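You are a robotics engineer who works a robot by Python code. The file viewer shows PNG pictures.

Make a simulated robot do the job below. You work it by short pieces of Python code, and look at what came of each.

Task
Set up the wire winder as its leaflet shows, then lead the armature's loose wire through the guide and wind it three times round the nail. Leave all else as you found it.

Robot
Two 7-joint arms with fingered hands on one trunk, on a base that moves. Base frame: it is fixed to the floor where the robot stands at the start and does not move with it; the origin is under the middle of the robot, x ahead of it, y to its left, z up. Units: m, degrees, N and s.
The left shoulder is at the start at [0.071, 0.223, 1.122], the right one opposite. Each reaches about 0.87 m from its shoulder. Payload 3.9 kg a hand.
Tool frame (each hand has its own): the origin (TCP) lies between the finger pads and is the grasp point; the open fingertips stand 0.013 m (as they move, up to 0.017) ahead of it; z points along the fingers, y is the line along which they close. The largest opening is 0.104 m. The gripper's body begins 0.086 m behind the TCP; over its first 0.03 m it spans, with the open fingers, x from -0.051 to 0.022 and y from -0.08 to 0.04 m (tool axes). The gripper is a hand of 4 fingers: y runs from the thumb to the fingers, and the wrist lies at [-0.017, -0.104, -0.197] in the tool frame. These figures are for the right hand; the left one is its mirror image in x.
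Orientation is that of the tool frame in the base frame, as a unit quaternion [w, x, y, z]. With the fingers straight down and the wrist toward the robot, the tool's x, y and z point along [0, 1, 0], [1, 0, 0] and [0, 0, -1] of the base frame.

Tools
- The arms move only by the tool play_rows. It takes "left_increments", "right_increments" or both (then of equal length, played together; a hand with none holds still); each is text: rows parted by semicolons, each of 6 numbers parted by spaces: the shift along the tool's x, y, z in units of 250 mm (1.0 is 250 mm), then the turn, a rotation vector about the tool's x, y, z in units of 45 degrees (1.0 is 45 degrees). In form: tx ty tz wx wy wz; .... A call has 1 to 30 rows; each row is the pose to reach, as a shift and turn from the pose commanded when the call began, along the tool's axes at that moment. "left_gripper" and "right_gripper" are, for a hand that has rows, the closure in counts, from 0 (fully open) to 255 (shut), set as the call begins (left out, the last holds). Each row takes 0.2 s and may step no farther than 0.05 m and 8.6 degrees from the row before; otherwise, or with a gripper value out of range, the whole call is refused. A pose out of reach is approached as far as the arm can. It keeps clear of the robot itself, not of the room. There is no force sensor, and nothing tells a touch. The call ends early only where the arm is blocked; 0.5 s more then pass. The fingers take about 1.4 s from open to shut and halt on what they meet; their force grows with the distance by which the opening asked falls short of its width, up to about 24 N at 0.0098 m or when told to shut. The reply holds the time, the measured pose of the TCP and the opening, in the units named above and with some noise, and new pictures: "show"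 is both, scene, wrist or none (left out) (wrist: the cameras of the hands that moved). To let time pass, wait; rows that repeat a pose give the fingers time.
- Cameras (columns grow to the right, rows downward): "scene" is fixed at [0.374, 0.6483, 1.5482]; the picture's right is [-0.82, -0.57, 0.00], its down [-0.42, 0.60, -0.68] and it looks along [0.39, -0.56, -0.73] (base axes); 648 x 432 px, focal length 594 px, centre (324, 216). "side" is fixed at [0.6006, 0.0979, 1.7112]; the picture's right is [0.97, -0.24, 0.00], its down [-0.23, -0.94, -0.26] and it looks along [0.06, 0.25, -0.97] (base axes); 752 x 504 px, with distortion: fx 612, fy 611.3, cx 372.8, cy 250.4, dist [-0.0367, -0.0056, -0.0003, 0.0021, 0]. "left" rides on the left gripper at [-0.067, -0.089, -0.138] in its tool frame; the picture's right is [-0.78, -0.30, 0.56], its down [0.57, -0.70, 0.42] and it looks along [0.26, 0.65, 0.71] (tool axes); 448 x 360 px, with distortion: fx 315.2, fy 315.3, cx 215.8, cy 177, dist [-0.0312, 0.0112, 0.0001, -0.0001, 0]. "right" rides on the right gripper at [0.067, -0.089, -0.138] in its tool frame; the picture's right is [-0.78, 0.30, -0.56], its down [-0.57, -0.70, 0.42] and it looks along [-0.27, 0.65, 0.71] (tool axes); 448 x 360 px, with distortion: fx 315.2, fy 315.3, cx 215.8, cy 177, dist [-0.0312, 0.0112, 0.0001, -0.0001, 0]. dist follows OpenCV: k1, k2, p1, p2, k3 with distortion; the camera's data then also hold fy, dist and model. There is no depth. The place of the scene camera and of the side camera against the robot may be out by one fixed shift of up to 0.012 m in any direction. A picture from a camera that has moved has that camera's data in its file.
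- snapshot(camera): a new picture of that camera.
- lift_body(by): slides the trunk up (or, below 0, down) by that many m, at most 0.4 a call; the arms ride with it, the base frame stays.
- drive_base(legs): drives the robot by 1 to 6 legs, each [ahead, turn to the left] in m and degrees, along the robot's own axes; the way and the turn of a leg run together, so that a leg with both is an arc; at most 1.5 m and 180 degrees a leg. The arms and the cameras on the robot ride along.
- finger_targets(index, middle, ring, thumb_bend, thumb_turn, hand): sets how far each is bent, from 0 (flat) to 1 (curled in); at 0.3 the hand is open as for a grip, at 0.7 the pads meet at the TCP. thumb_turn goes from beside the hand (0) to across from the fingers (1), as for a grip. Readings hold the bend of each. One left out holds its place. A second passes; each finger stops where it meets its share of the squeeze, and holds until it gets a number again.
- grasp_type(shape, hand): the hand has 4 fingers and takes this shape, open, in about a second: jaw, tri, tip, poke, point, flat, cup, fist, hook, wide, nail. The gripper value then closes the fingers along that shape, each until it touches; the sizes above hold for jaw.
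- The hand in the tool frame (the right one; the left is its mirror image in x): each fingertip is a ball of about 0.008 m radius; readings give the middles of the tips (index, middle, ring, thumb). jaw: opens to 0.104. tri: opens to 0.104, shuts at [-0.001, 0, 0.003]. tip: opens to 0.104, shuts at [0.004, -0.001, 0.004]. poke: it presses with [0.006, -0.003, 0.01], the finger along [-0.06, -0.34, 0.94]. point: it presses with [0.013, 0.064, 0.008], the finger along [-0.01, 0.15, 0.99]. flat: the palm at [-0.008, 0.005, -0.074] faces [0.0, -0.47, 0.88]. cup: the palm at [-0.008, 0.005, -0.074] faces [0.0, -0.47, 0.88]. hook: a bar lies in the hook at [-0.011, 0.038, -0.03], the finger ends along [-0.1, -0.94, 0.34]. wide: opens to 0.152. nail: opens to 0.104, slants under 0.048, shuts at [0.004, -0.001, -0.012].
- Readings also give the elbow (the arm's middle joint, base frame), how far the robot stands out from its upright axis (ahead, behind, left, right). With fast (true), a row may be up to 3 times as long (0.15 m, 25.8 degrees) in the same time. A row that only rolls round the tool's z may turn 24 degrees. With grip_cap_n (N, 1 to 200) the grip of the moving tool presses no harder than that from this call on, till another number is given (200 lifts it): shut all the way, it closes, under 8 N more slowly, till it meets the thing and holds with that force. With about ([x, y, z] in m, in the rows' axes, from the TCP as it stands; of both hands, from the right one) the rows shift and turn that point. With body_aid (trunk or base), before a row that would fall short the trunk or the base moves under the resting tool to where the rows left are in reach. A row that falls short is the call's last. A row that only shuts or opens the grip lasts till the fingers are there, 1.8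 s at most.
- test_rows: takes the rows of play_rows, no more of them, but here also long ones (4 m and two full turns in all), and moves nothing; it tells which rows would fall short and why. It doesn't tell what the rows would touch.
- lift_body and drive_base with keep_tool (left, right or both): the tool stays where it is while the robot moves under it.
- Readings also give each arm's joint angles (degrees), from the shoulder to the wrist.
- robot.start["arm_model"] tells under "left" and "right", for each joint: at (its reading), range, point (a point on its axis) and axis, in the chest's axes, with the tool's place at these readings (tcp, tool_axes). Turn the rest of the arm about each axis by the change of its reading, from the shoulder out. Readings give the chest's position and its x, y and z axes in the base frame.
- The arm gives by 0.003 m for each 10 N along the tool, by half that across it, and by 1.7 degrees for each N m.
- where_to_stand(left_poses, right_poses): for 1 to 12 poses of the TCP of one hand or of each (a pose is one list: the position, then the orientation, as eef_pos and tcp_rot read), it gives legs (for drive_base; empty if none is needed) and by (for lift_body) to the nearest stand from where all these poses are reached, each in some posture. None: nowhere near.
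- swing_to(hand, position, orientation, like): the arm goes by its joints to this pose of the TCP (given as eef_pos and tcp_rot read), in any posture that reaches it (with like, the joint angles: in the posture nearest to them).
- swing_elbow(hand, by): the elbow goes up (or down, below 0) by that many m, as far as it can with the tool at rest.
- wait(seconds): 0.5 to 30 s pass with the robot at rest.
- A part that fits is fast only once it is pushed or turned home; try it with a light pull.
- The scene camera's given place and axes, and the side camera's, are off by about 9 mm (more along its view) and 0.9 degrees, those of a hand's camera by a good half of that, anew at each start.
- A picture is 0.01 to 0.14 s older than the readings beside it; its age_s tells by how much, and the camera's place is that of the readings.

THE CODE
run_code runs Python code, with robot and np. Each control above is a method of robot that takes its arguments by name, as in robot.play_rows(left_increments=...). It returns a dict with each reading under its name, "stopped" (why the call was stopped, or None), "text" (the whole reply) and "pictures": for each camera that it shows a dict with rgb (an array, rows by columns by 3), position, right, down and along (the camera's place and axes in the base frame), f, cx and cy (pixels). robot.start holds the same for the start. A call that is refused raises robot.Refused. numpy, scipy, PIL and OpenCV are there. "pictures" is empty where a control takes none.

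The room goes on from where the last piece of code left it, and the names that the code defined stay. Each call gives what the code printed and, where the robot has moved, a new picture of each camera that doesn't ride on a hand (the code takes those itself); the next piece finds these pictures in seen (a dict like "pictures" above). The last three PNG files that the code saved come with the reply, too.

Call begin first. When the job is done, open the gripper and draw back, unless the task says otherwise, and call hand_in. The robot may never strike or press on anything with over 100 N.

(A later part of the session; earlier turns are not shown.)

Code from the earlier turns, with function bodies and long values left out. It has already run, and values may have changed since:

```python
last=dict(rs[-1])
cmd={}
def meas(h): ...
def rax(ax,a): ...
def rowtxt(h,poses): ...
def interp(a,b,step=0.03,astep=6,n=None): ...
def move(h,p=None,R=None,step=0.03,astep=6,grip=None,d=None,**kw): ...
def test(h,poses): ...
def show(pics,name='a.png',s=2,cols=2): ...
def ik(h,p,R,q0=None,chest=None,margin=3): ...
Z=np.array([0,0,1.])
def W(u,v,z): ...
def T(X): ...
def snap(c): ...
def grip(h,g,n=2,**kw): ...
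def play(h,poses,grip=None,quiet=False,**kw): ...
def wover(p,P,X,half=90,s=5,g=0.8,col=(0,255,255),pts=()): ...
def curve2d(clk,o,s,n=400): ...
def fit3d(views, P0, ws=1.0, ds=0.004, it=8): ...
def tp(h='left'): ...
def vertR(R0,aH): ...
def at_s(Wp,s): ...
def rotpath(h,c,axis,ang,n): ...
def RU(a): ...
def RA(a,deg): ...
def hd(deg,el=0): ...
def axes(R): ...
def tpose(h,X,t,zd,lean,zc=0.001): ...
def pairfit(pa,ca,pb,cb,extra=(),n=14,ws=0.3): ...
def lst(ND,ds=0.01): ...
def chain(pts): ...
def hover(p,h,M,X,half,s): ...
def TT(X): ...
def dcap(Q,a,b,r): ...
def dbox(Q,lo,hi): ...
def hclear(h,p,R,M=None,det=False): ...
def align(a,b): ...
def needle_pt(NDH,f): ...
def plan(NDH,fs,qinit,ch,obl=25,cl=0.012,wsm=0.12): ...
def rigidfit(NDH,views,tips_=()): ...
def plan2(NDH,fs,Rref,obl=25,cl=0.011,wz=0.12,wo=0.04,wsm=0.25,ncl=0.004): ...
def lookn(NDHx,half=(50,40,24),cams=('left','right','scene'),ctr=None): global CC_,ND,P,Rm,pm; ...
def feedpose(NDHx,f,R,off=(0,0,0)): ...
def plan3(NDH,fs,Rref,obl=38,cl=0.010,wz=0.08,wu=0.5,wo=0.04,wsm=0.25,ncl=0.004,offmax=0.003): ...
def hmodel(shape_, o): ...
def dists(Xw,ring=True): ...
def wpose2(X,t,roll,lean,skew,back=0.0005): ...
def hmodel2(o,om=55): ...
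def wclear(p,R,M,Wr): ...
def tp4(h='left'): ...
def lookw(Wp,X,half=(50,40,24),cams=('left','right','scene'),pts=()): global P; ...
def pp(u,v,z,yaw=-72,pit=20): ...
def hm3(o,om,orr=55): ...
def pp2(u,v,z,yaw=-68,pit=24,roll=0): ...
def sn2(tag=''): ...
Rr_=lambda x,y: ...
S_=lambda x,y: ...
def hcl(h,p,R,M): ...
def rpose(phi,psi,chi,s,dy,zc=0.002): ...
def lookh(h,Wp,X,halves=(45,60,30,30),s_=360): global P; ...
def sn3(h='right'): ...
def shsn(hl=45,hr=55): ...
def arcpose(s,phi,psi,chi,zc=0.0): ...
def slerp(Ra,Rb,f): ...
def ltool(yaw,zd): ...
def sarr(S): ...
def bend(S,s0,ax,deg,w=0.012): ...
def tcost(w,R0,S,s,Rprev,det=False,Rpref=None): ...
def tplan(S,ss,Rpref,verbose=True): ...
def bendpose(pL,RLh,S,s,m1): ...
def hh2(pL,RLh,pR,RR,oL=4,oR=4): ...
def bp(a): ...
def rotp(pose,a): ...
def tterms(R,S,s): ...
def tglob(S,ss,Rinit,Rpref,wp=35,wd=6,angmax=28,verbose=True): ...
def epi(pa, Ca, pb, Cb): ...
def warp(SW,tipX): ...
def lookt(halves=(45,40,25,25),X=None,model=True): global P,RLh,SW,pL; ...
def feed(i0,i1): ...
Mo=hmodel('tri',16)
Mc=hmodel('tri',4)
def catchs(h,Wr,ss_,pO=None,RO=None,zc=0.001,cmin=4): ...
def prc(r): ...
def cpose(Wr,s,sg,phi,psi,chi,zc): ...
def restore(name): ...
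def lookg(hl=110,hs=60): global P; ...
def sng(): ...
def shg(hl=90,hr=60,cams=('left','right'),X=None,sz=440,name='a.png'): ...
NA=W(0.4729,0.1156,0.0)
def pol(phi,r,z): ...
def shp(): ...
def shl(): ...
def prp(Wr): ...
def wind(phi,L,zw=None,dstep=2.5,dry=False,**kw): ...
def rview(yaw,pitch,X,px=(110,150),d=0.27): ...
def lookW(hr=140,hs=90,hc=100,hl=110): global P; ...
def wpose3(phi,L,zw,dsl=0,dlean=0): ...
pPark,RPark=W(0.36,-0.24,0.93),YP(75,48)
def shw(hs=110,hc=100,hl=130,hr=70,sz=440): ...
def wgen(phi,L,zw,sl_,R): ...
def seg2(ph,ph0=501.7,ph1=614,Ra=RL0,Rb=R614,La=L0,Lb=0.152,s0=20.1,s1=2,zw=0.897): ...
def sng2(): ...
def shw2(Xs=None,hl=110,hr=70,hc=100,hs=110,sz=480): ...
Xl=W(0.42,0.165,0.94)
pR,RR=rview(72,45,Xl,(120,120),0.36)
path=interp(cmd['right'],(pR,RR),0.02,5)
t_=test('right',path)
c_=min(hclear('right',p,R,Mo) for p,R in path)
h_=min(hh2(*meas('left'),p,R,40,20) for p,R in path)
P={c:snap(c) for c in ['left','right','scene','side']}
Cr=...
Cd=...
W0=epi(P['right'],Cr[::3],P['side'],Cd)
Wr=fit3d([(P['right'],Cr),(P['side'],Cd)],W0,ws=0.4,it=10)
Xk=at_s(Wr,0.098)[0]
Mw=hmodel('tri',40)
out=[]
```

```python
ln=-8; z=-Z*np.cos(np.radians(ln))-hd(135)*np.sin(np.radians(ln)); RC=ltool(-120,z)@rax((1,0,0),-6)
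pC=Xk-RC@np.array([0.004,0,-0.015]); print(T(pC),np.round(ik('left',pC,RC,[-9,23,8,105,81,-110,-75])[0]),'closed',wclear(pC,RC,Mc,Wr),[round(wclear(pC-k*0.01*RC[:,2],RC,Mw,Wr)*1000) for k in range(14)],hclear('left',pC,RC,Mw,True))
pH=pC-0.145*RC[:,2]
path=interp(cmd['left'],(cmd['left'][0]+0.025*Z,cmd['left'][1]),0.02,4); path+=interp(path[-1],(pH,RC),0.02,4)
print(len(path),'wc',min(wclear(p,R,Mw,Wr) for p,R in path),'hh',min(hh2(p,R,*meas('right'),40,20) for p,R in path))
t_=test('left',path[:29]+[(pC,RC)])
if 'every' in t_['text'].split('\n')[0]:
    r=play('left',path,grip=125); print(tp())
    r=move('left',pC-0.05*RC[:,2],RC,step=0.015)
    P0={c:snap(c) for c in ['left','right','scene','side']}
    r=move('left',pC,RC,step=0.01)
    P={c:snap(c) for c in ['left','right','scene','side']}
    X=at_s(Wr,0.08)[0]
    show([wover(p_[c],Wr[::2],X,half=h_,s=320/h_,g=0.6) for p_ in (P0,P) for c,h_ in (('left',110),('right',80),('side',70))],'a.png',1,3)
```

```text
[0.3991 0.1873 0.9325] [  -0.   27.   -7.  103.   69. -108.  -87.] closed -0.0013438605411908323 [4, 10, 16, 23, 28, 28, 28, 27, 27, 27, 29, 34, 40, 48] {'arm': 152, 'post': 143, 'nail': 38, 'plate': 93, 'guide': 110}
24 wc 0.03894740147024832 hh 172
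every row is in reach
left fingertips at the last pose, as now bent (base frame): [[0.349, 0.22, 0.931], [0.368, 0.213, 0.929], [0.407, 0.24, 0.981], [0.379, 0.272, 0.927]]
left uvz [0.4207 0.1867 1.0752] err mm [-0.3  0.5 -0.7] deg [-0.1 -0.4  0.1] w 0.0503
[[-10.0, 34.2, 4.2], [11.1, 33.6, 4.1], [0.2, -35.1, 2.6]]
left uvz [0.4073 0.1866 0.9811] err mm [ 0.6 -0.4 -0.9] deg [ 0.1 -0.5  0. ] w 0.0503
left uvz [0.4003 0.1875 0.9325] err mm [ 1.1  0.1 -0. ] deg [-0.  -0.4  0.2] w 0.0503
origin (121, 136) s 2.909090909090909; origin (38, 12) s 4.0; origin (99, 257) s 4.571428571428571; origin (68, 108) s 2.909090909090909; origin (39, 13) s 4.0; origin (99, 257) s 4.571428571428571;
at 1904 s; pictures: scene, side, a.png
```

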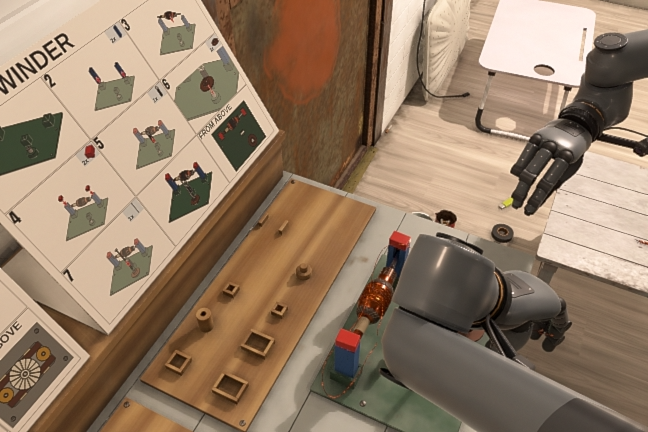

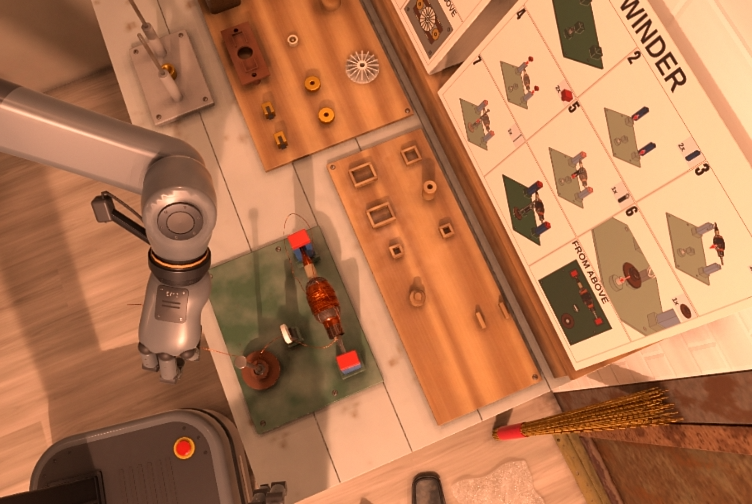

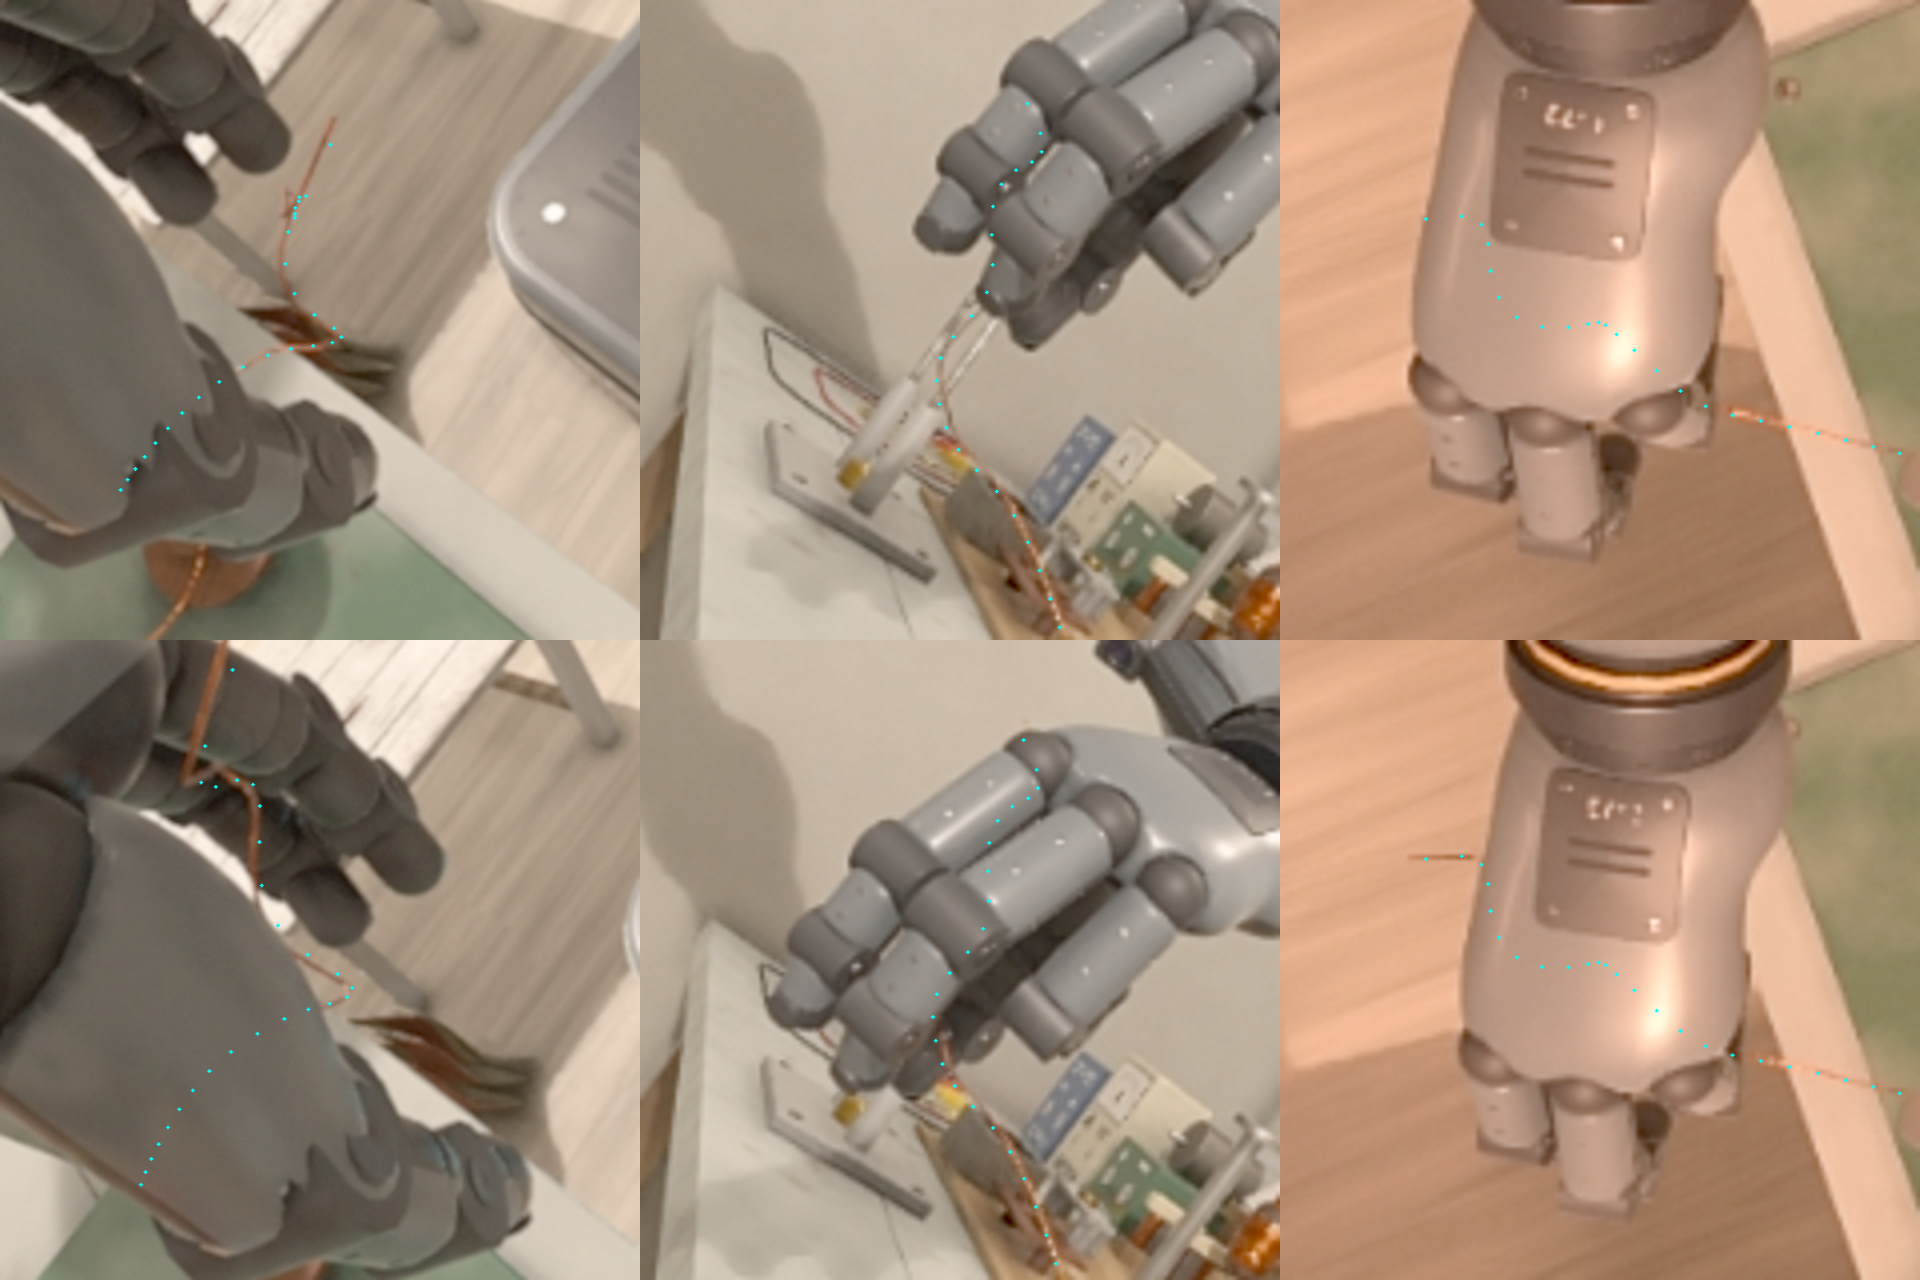

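```python
print(grip('left',200,3)[0]); print(grip('left',238,2,grip_cap_n=6)[0],tp()); print(grip('left',255,3)[0],tp())
SN=[]; sng2()
pL,RL0=cmd['left']; d_=T(pL)-T(NA); ph0=np.degrees(np.arctan2(d_[1],d_[0]))%360+720; r0=np.hypot(*d_[:2]); z0=pL[2]; print(ph0,r0,z0)
Rb=wpose3(995,0.13,0.9,dsl=9,dlean=8)[1]
def seg3(ph):
    f_=(ph-ph0)/(995-ph0); r_=np.interp(f_,[0,0.25,0.7,1],[r0,0.108,0.124,0.126]); z_=np.interp(f_,[0,0.2,1],[z0,0.946,0.950]); R=slerp(RL0,Rb,f_)
    p=NA+z_*Z+r_*hd(ph); dt=R.T@(NA+0.9*Z-p); dt/=np.linalg.norm(dt)
    return p,R,dict(al=round(np.degrees(np.arctan2(dt[0],dt[1]))%360),gam=round(np.degrees(np.arccos(dt[2]))))
phs=np.linspace(ph0,995,57); path=[seg3(ph)[:2] for ph in phs[1:]]
for ph in phs[::7]: print(round(ph),seg3(ph)[2],round(hclear('left',*seg3(ph)[:2],Mc)*1000),hh2(*seg3(ph)[:2],*meas('right'),4,20),hh2(*seg3(ph)[:2],pPark,RPark,4,20))
t_=test('left',path[:28])
if 'every' in t_['text'].split('\n')[0]:
    r=play('left',path[:8]); print(tp()); sng2()
    r=play('left',path[8:16]); print(tp()); sng2()
def shw3(Xs=W(0.42,0.12,0.94),hr=110,hl=130,hc=100,hs=100,sz=480,Xr=None):
    ims=[]
    for s in SN:
        ims+= [wover(s['right'],None,Xs if Xr is None else Xr,half=hr,s=sz/2/hr,g=0.6),wover(s['left'],None,(220,200),half=hl,s=sz/2/hl,g=0.6),wover(s['scene'],None,Xs,half=hc,s=sz/2/hc,g=0.6),wover(s['side'],None,Xs,half=hs,s=sz/2/hs,g=0.6)]
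    show(ims,'a.png',1,4); print()
shw3(Xr=(120,120),hr=120)
```

```text
0.0203
0.0074 [[-7.4, 9.4, 3.0], [11.0, 9.9, 5.2], [0.2, -10.0, 2.5]]
0.0002 [[-7.2, 6.5, 3.9], [10.6, 2.4, 3.1], [-0.1, -4.5, 2.9]]
855.7965756714894 0.10290084163767882 0.9325447166446368
856 {'al': 77, 'gam': 79} 38 155 352
873 {'al': 79, 'gam': 75} 43 140 326
891 {'al': 80, 'gam': 73} 48 118 299
908 {'al': 81, 'gam': 72} 55 90 264
925 {'al': 83, 'gam': 72} 62 60 232
943 {'al': 85, 'gam': 70} 68 25 208
960 {'al': 86, 'gam': 69} 74 -9 199
978 {'al': 89, 'gam': 67} 77 -3 163
995 {'al': 91, 'gam': 65} 79 -1 140
every row is in reach
left fingertips at the last pose, as now bent (base frame): [[0.353, 0.109, 0.943], [0.365, 0.123, 0.943], [0.376, 0.145, 1.005], [0.351, 0.122, 0.944]]
left uvz [0.3763 0.1605 0.9404] err mm [-0.2  1.3 -1.8] deg [-0.  -0.4  0. ] w 0.0002
[[-7.2, 6.5, 3.9], [10.6, 2.4, 3.1], [-0.1, -4.5, 2.9]]
left uvz [0.3647 0.1245 0.9445] err mm [ 0.7  0.4 -1.9] deg [-0.2 -0.4  0. ] w 0.0002
[[-7.2, 6.5, 3.9], [10.6, 2.4, 3.1], [-0.1, -4.5, 2.9]]
origin (0, 0) s 2.0; origin (90, 70) s 1.8461538461538463; origin (419, 199) s 2.4; origin (105, 277) s 2.4; origin (0, 0) s 2.0; origin (90, 70) s 1.8461538461538463; origin (419, 199) s 2.4; origin (105, 277) s 2.4; origin (0, 0) s 2.0; origin (90, 70) s 1.8461538461538463; origin (419, 199) s 2.4; origin (105, 277) s 2.4;
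at 1912 s; pictures: scene, side, a.png
```

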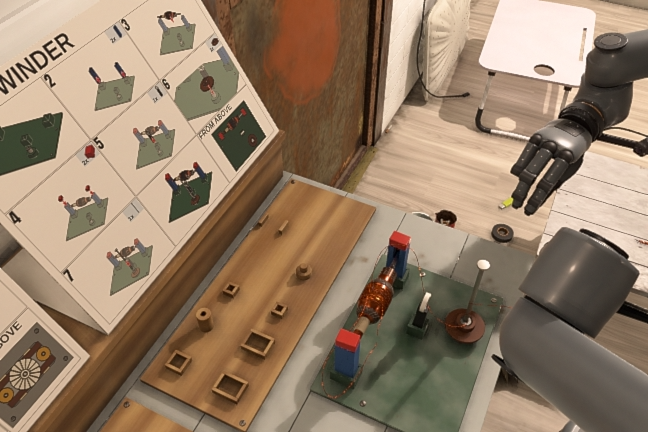

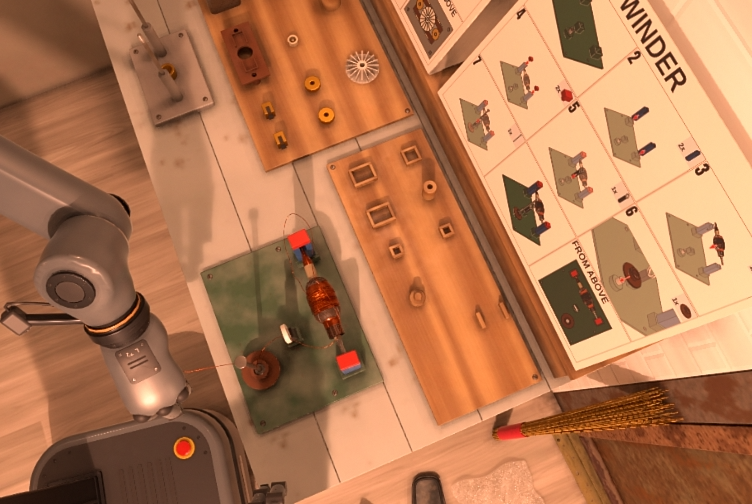

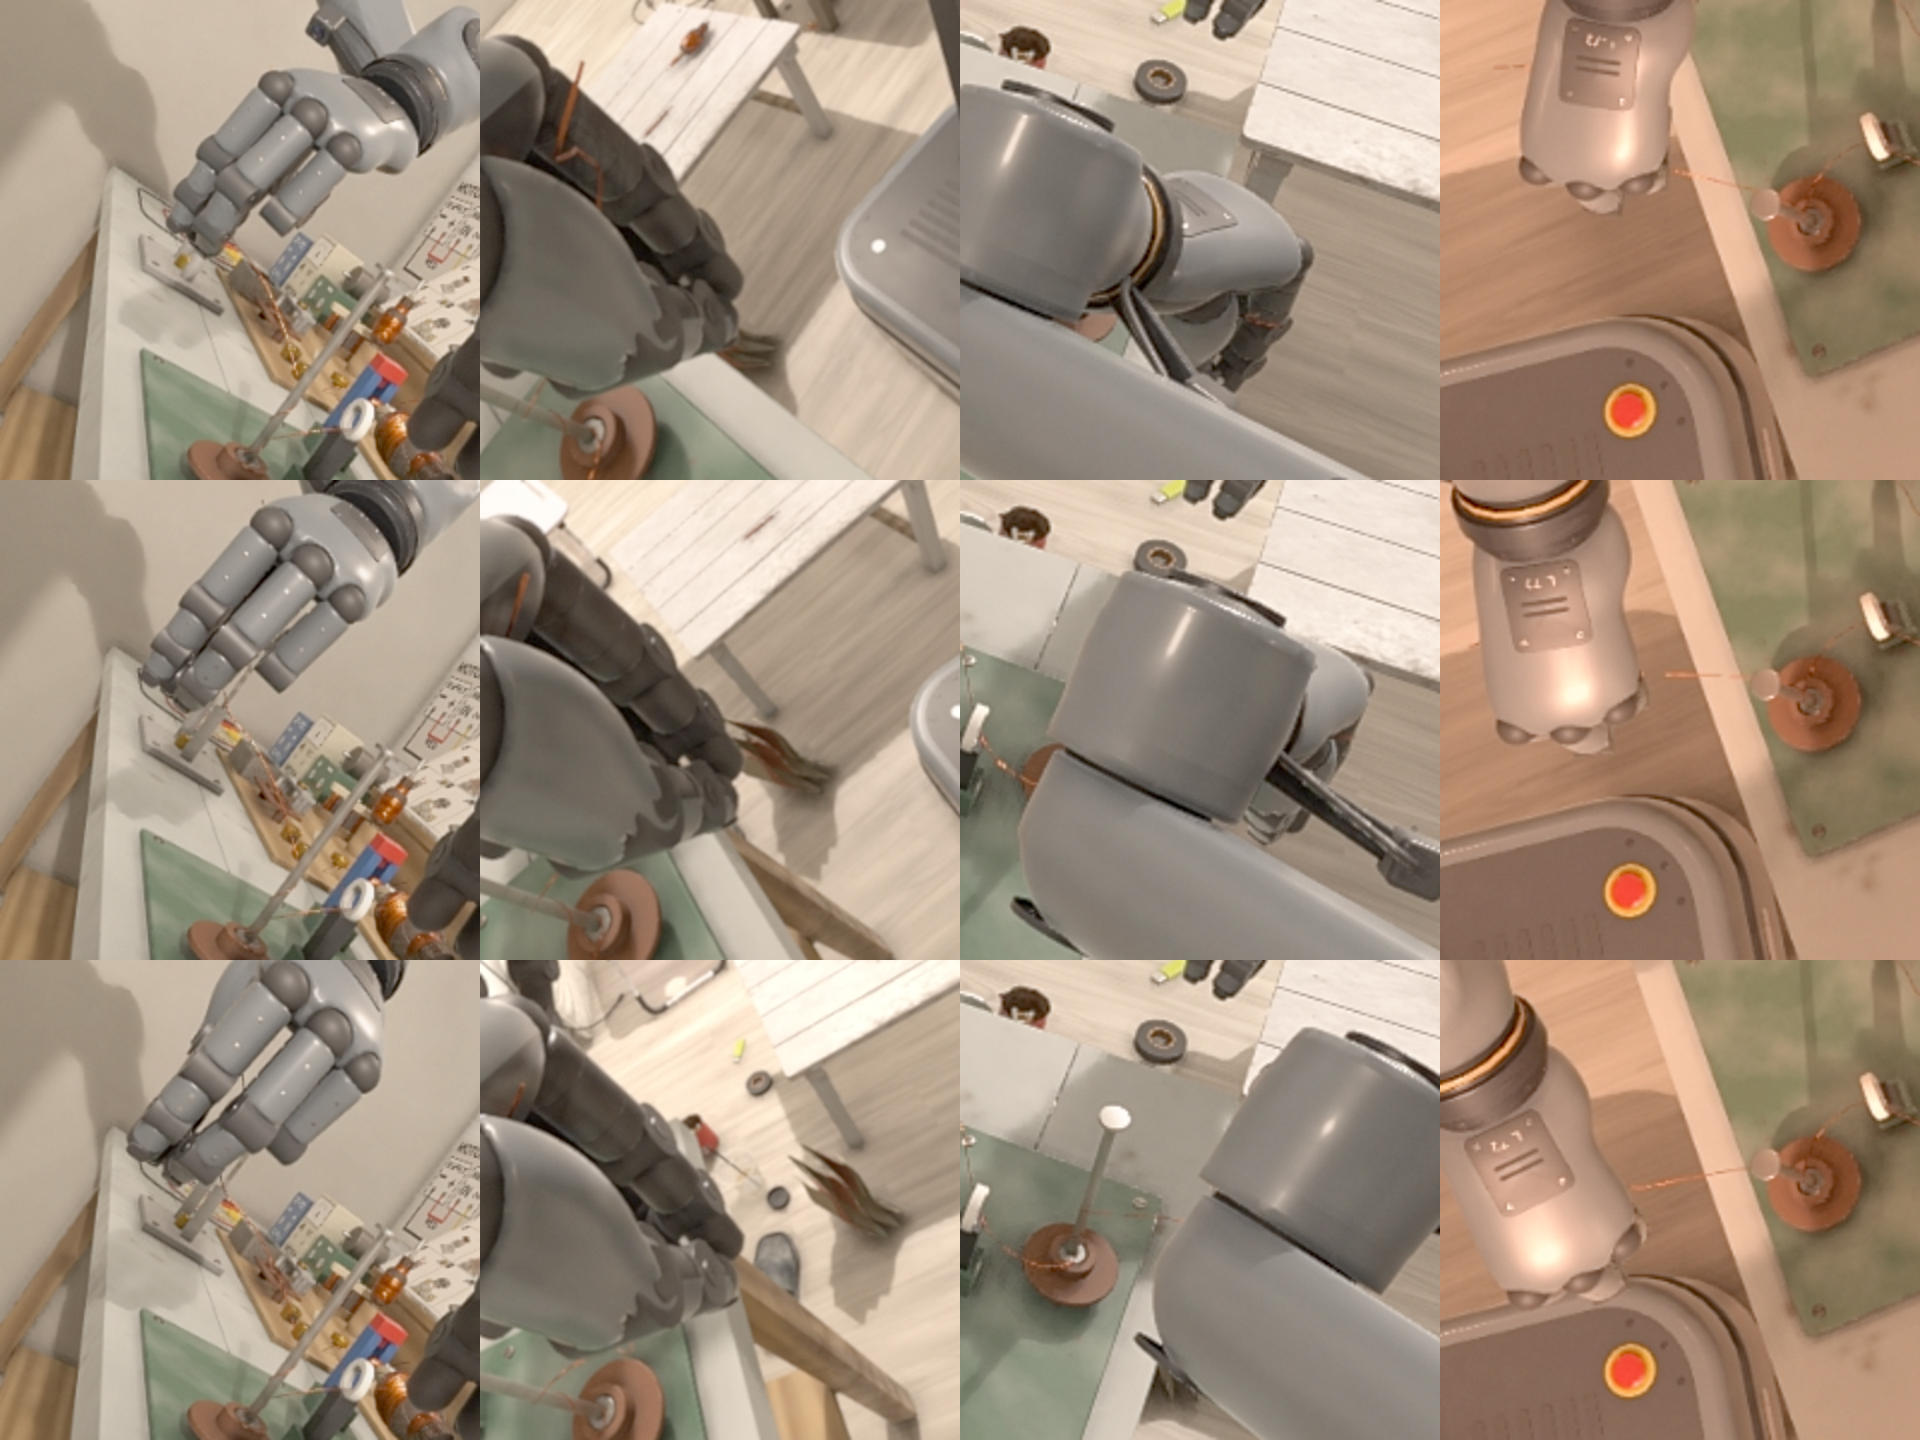

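```python
path_r=interp(cmd['right'],(pPark,RPark),0.025,5); print(min(hh2(*meas('left'),p,R,4,20) for p,R in path_r),min(hclear('right',p,R,Mo) for p,R in path_r))
r=play('right',path_r)
ph1=phs[16]
def seg3(ph):
    f_=(ph-ph0)/(995-ph0); r_=np.interp(ph,[ph1,ph1+20,995],[0.109,0.104,0.100]); z_=np.interp(ph,[ph1,995],[0.946,0.948]); R=slerp(RL0,Rb,f_)
    p=NA+z_*Z+r_*hd(ph); dt=R.T@(NA+0.9*Z-p); dt/=np.linalg.norm(dt)
    return p,R,dict(al=round(np.degrees(np.arctan2(dt[0],dt[1]))%360),gam=round(np.degrees(np.arccos(dt[2]))))
path=[seg3(ph)[:2] for ph in phs[17:]]
print([(round(ph),round(hclear('left',*seg3(ph)[:2],Mc)*1000)) for ph in phs[17::6]])
SN=[]
for a,b in ((0,13),(13,26),(26,40)):
    t_=robot.test_rows(left_increments=rowtxt('left',path[a:b]))['text'].split('\n')[0]
    if 'every' not in t_: print(t_); break
    r=play('left',path[a:b]); print(tp()); sng2()
shw3(Xs=W(0.43,0.06,0.95),Xr=(150,130),hr=90)
```

```text
129 0.08927881384522884
right uvz [ 0.3607 -0.2381  0.9296] err mm [ 0.7  1.9 -0.4] deg [ 0.1 -0.1 -0.4] w 0.0194
[(898, 50), (913, 48), (928, 49), (943, 50), (958, 52), (973, 53), (988, 54)]
left uvz [0.3809 0.0684 0.9453] err mm [-0.7  1.2 -1.3] deg [-0.1 -0.1 -0.3] w 0.0002
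[[-7.2, 6.5, 3.9], [10.6, 2.4, 3.1], [-0.1, -4.5, 2.9]]
left hand would fall short: row 13 (row 13: joint 5, 7 at its end (1 is at the shoulder); short by 0.006 m and 3.0 degrees; another posture of the arm reaches the last pose; with body_aid the robot looks for a place from which the rows are in reach)
origin (60, 40) s 2.6666666666666665; origin (90, 70) s 1.8461538461538463; origin (424, 156) s 2.4; origin (127, 321) s 2.4;
at 1918 s; pictures: scene, side, a.png
```

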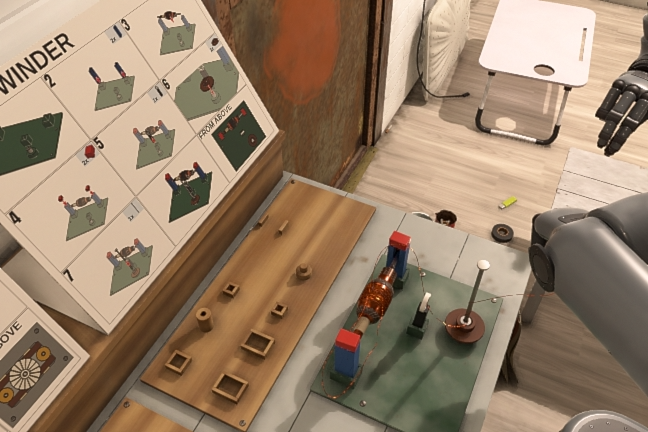

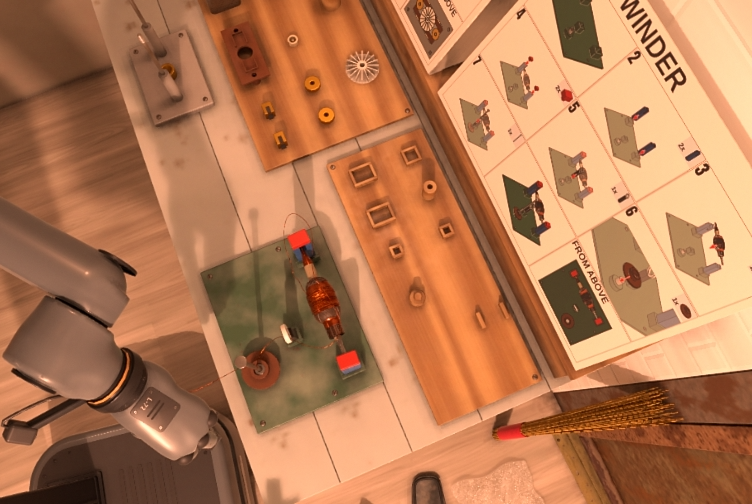

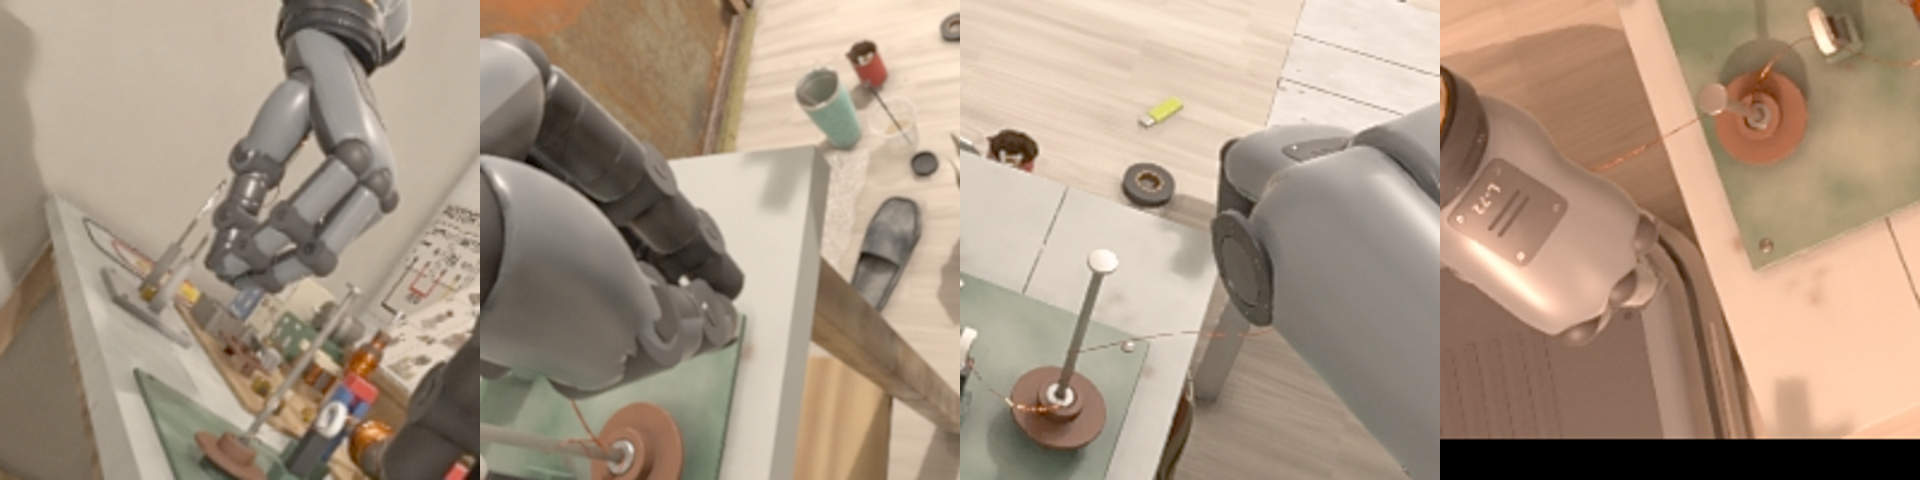

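```python
print(np.round(last['left_joint angles']), last.get('left_elbow'))
pL,RL1=cmd['left']; print('y',T(RL1[:,1]).round(2),'z',T(RL1[:,2]).round(2), phs[29])
q=np.array(last['left_joint angles'])
for k,(p,R) in enumerate(path[13:]):
    q,e=ik('left',p,R,q)
    if k%3==0: print(round(phs[30+k]),np.round(q),round(e,1),T(R[:,2]).round(2))
print(ik('left',*path[-1],[8,12,-47,95,-22,-80,85])[0].round())
P={c:snap(c) for c in ['left','right','scene','side']}
show([wover(P['right'],None,meas('left')[0]+0.02*Z,half=55,s=8,g=0.6),wover(P['side'],None,meas('left')[0],half=55,s=8,g=0.6)],'a.png',1,2)
```

```text
[   3.   61.  -39.  115. -124.   40.  172.] [0.1052, 0.4677, 1.2393]
y [ 0.56 -0.82 -0.02] z [-0.06 -0.01 -1.  ] 927.8840632701824
930 [  -4.   53.  -30.  116. -129.   47.  169.] 0.0 [-0.06 -0.01 -1.  ]
938 [ -11.   39.  -21.  117. -140.   55.  169.] 0.0 [-0.05 -0.01 -1.  ]
945 [ -15.   27.  -17.  118. -151.   61.  169.] 0.0 [-0.04 -0.   -1.  ]
953 [ -17.   16.  -14.  119. -161.   64.  169.] 0.0 [-0.03  0.   -1.  ]
960 [ -17.   12.  -12.  117. -161.   63.  169.] 14.2 [-0.03  0.01 -1.  ]
968 [ -18.    9.   -9.  115. -161.   61.  169.] 28.3 [-0.02  0.02 -1.  ]
975 [ -18.    5.   -7.  114. -161.   59.  169.] 41.9 [-0.01  0.03 -1.  ]
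983 [ -18.    1.   -5.  112. -161.   56.  169.] 55.0 [-0.01  0.04 -1.  ]
990 [ -19.   -2.   -2.  111. -161.   53.  169.] 67.6 [-0.01  0.05 -1.  ]
[  6.  22. -50. 107. -16. -81.  68.]
origin (99, 69) s 8; origin (132, 375) s 8;
at 1918 s; pictures: a.png
```

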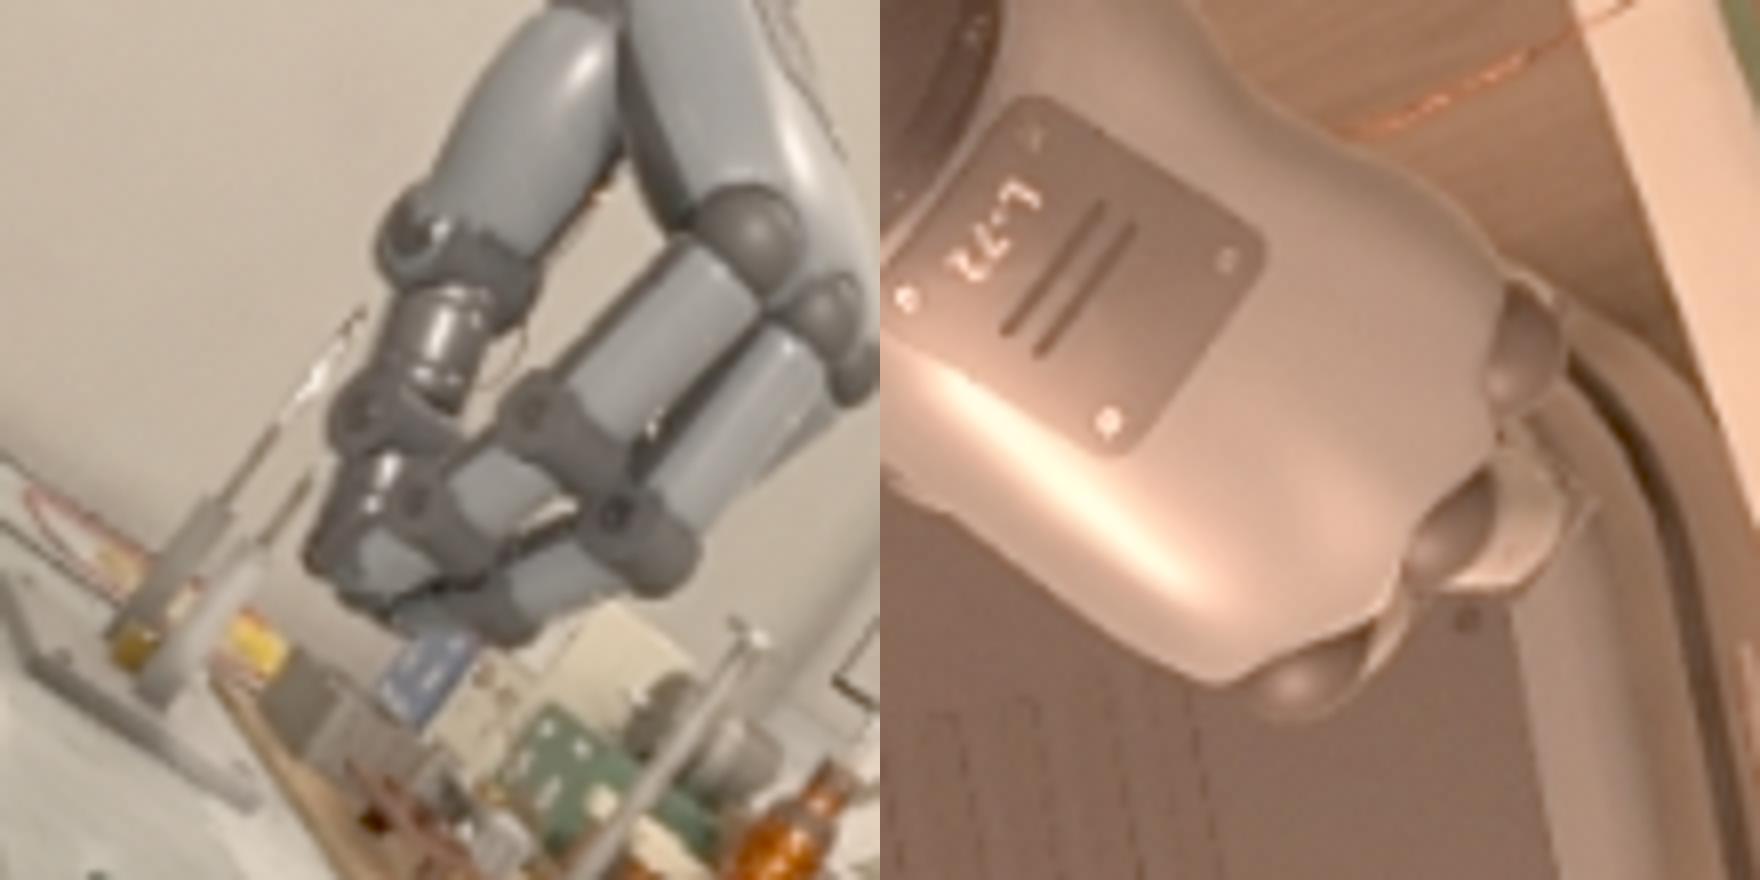

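```python
ph2=phs[29]
def seg4(ph,dy=10):
    f_=(ph-ph2)/(1000-ph2); R=RA(Z,dy*f_)@RL1; r_=np.interp(ph,[ph2,1000],[0.1033,0.104]); p=NA+0.946*Z+r_*hd(ph); dt=R.T@(NA+0.9*Z-p); dt/=np.linalg.norm(dt)
    return p,R,dict(al=round(np.degrees(np.arctan2(dt[0],dt[1]))%360),gam=round(np.degrees(np.arccos(dt[2]))))
ph4=np.linspace(ph2,1000,29); path=[seg4(ph)[:2] for ph in ph4[1:]]
q=np.array(last['left_joint angles'])
for ph in ph4[::4]:
    q,e=ik('left',*seg4(ph)[:2],q); print(round(ph),seg4(ph)[2],hclear('left',*seg4(ph)[:2],Mc,True),hh2(*seg4(ph)[:2],*meas('right'),4,20),np.round(q),round(e,1))
t_=test('left',path)
SN=[]
if 'every' in t_['text'].split('\n')[0]:
    for a,b in ((0,10),(10,19)):
        r=play('left',path[a:b]); print(np.round(last['left_joint angles'])); sng2()
    shw3(Xs=W(0.44,0.05,0.95),Xr=(170,130),hr=70)
```

```text
928 {'al': 83, 'gam': 69} {'arm': 173, 'post': 152, 'nail': 49, 'plate': 112, 'guide': 137} 234 [  -0.   58.  -34.  115. -125.   43.  169.] 0.0
938 {'al': 92, 'gam': 69} {'arm': 167, 'post': 144, 'nail': 52, 'plate': 110, 'guide': 138} 221 [  -1.   51.  -31.  114. -129.   48.  169.] 0.0
948 {'al': 100, 'gam': 69} {'arm': 159, 'post': 135, 'nail': 54, 'plate': 109, 'guide': 139} 212 [  -0.   46.  -30.  112. -132.   51.  169.] 0.0
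959 {'al': 109, 'gam': 69} {'arm': 150, 'post': 124, 'nail': 57, 'plate': 109, 'guide': 137} 206 [   1.   41.  -28.  110. -134.   54.  169.] 0.0
969 {'al': 118, 'gam': 68} {'arm': 141, 'post': 113, 'nail': 60, 'plate': 109, 'guide': 134} 204 [   2.   38.  -27.  107. -136.   55.  169.] 0.0
979 {'al': 127, 'gam': 68} {'arm': 131, 'post': 101, 'nail': 63, 'plate': 109, 'guide': 128} 207 [   4.   35.  -26.  104. -137.   56.  169.] 0.0
990 {'al': 135, 'gam': 67} {'arm': 121, 'post': 90, 'nail': 58, 'plate': 109, 'guide': 122} 215 [   6.   33.  -26.  101. -138.   57.  169.] 0.0
1000 {'al': 144, 'gam': 67} {'arm': 108, 'post': 79, 'nail': 54, 'plate': 109, 'guide': 116} 226 [   8.   33.  -25.   98. -137.   57.  169.] 0.0
every row is in reach
left fingertips at the last pose, as now bent (base frame): [[0.485, 0.075, 0.942], [0.493, 0.092, 0.942], [0.502, 0.113, 1.008], [0.48, 0.088, 0.943]]
left uvz [0.4122 0.0317 0.9454] err mm [ 0.7 -0.5 -0.6] deg [ 0.  -0.4 -0.1] w 0.0002
[  -3.   39.  -25.  111. -135.   55.  165.]
left uvz [0.4493 0.0146 0.9465] err mm [0.1 0.  0.5] deg [-0.   0.1 -0.3] w 0.0002
[  -0.   28.  -20.  105. -140.   60.  162.]
origin (100, 60) s 3.4285714285714284; origin (90, 70) s 1.8461538461538463; origin (418, 148) s 2.4; origin (137, 325) s 2.4; origin (100, 60) s 3.4285714285714284; origin (90, 70) s 1.8461538461538463; origin (418, 148) s 2.4; origin (137, 325) s 2.4;
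at 1922 s; pictures: scene, side, a.png
```

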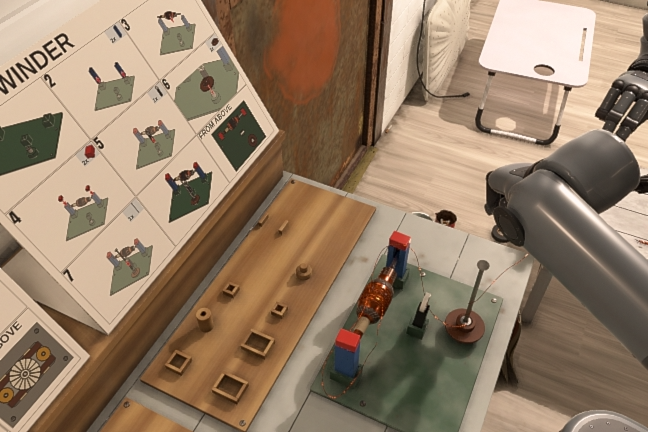

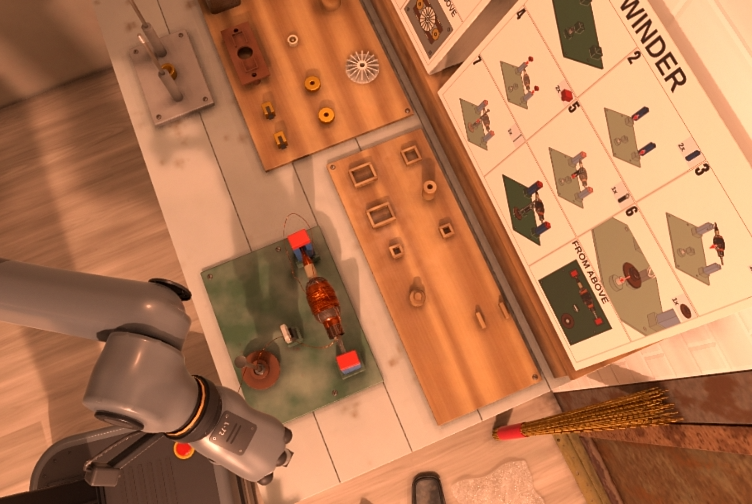

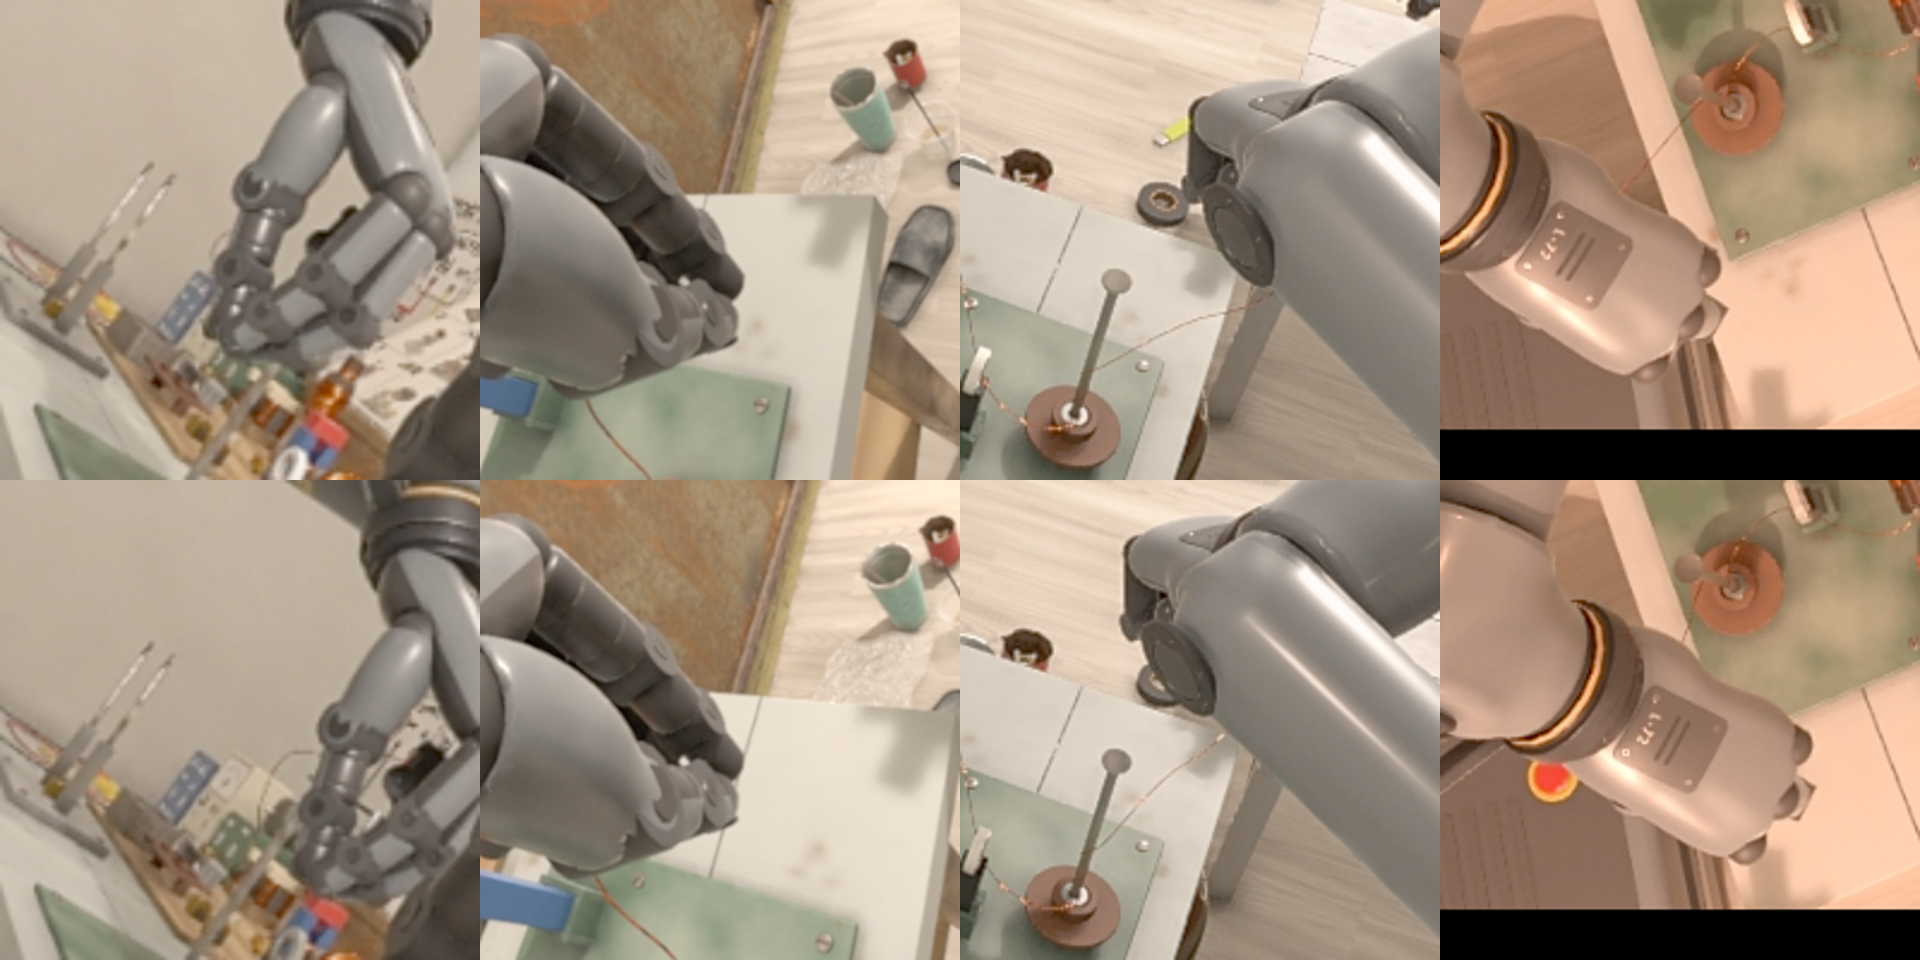

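```python
SN=[]
r=play('left',path[19:]); print(np.round(last['left_joint angles'])); sng2()
s=SN[-1]; X=meas('left')[0]
show([wover(s['right'],None,X+0.01*Z,half=70,s=440/70,g=0.6),wover(s['left'],None,(190,230),half=130,s=440/130,g=0.6),wover(s['scene'],None,W(0.46,0.06,0.93),half=80,s=440/80,g=0.6),wover(s['side'],None,W(0.46,0.06,0.93),half=80,s=440/80,g=0.6)],'a.png',1,2)
```

```text
left uvz [0.4911 0.0138 0.9458] err mm [ 0.2  0.7 -0.2] deg [ 0.1 -0.1 -0.3] w 0.0002
[   5.   26.  -19.   99. -141.   61.  163.]
origin (149, 110) s 6.285714285714286; origin (60, 100) s 3.3846153846153846; origin (418, 178) s 5.5; origin (173, 331) s 5.5;
at 1925 s; pictures: scene, side, a.png
```

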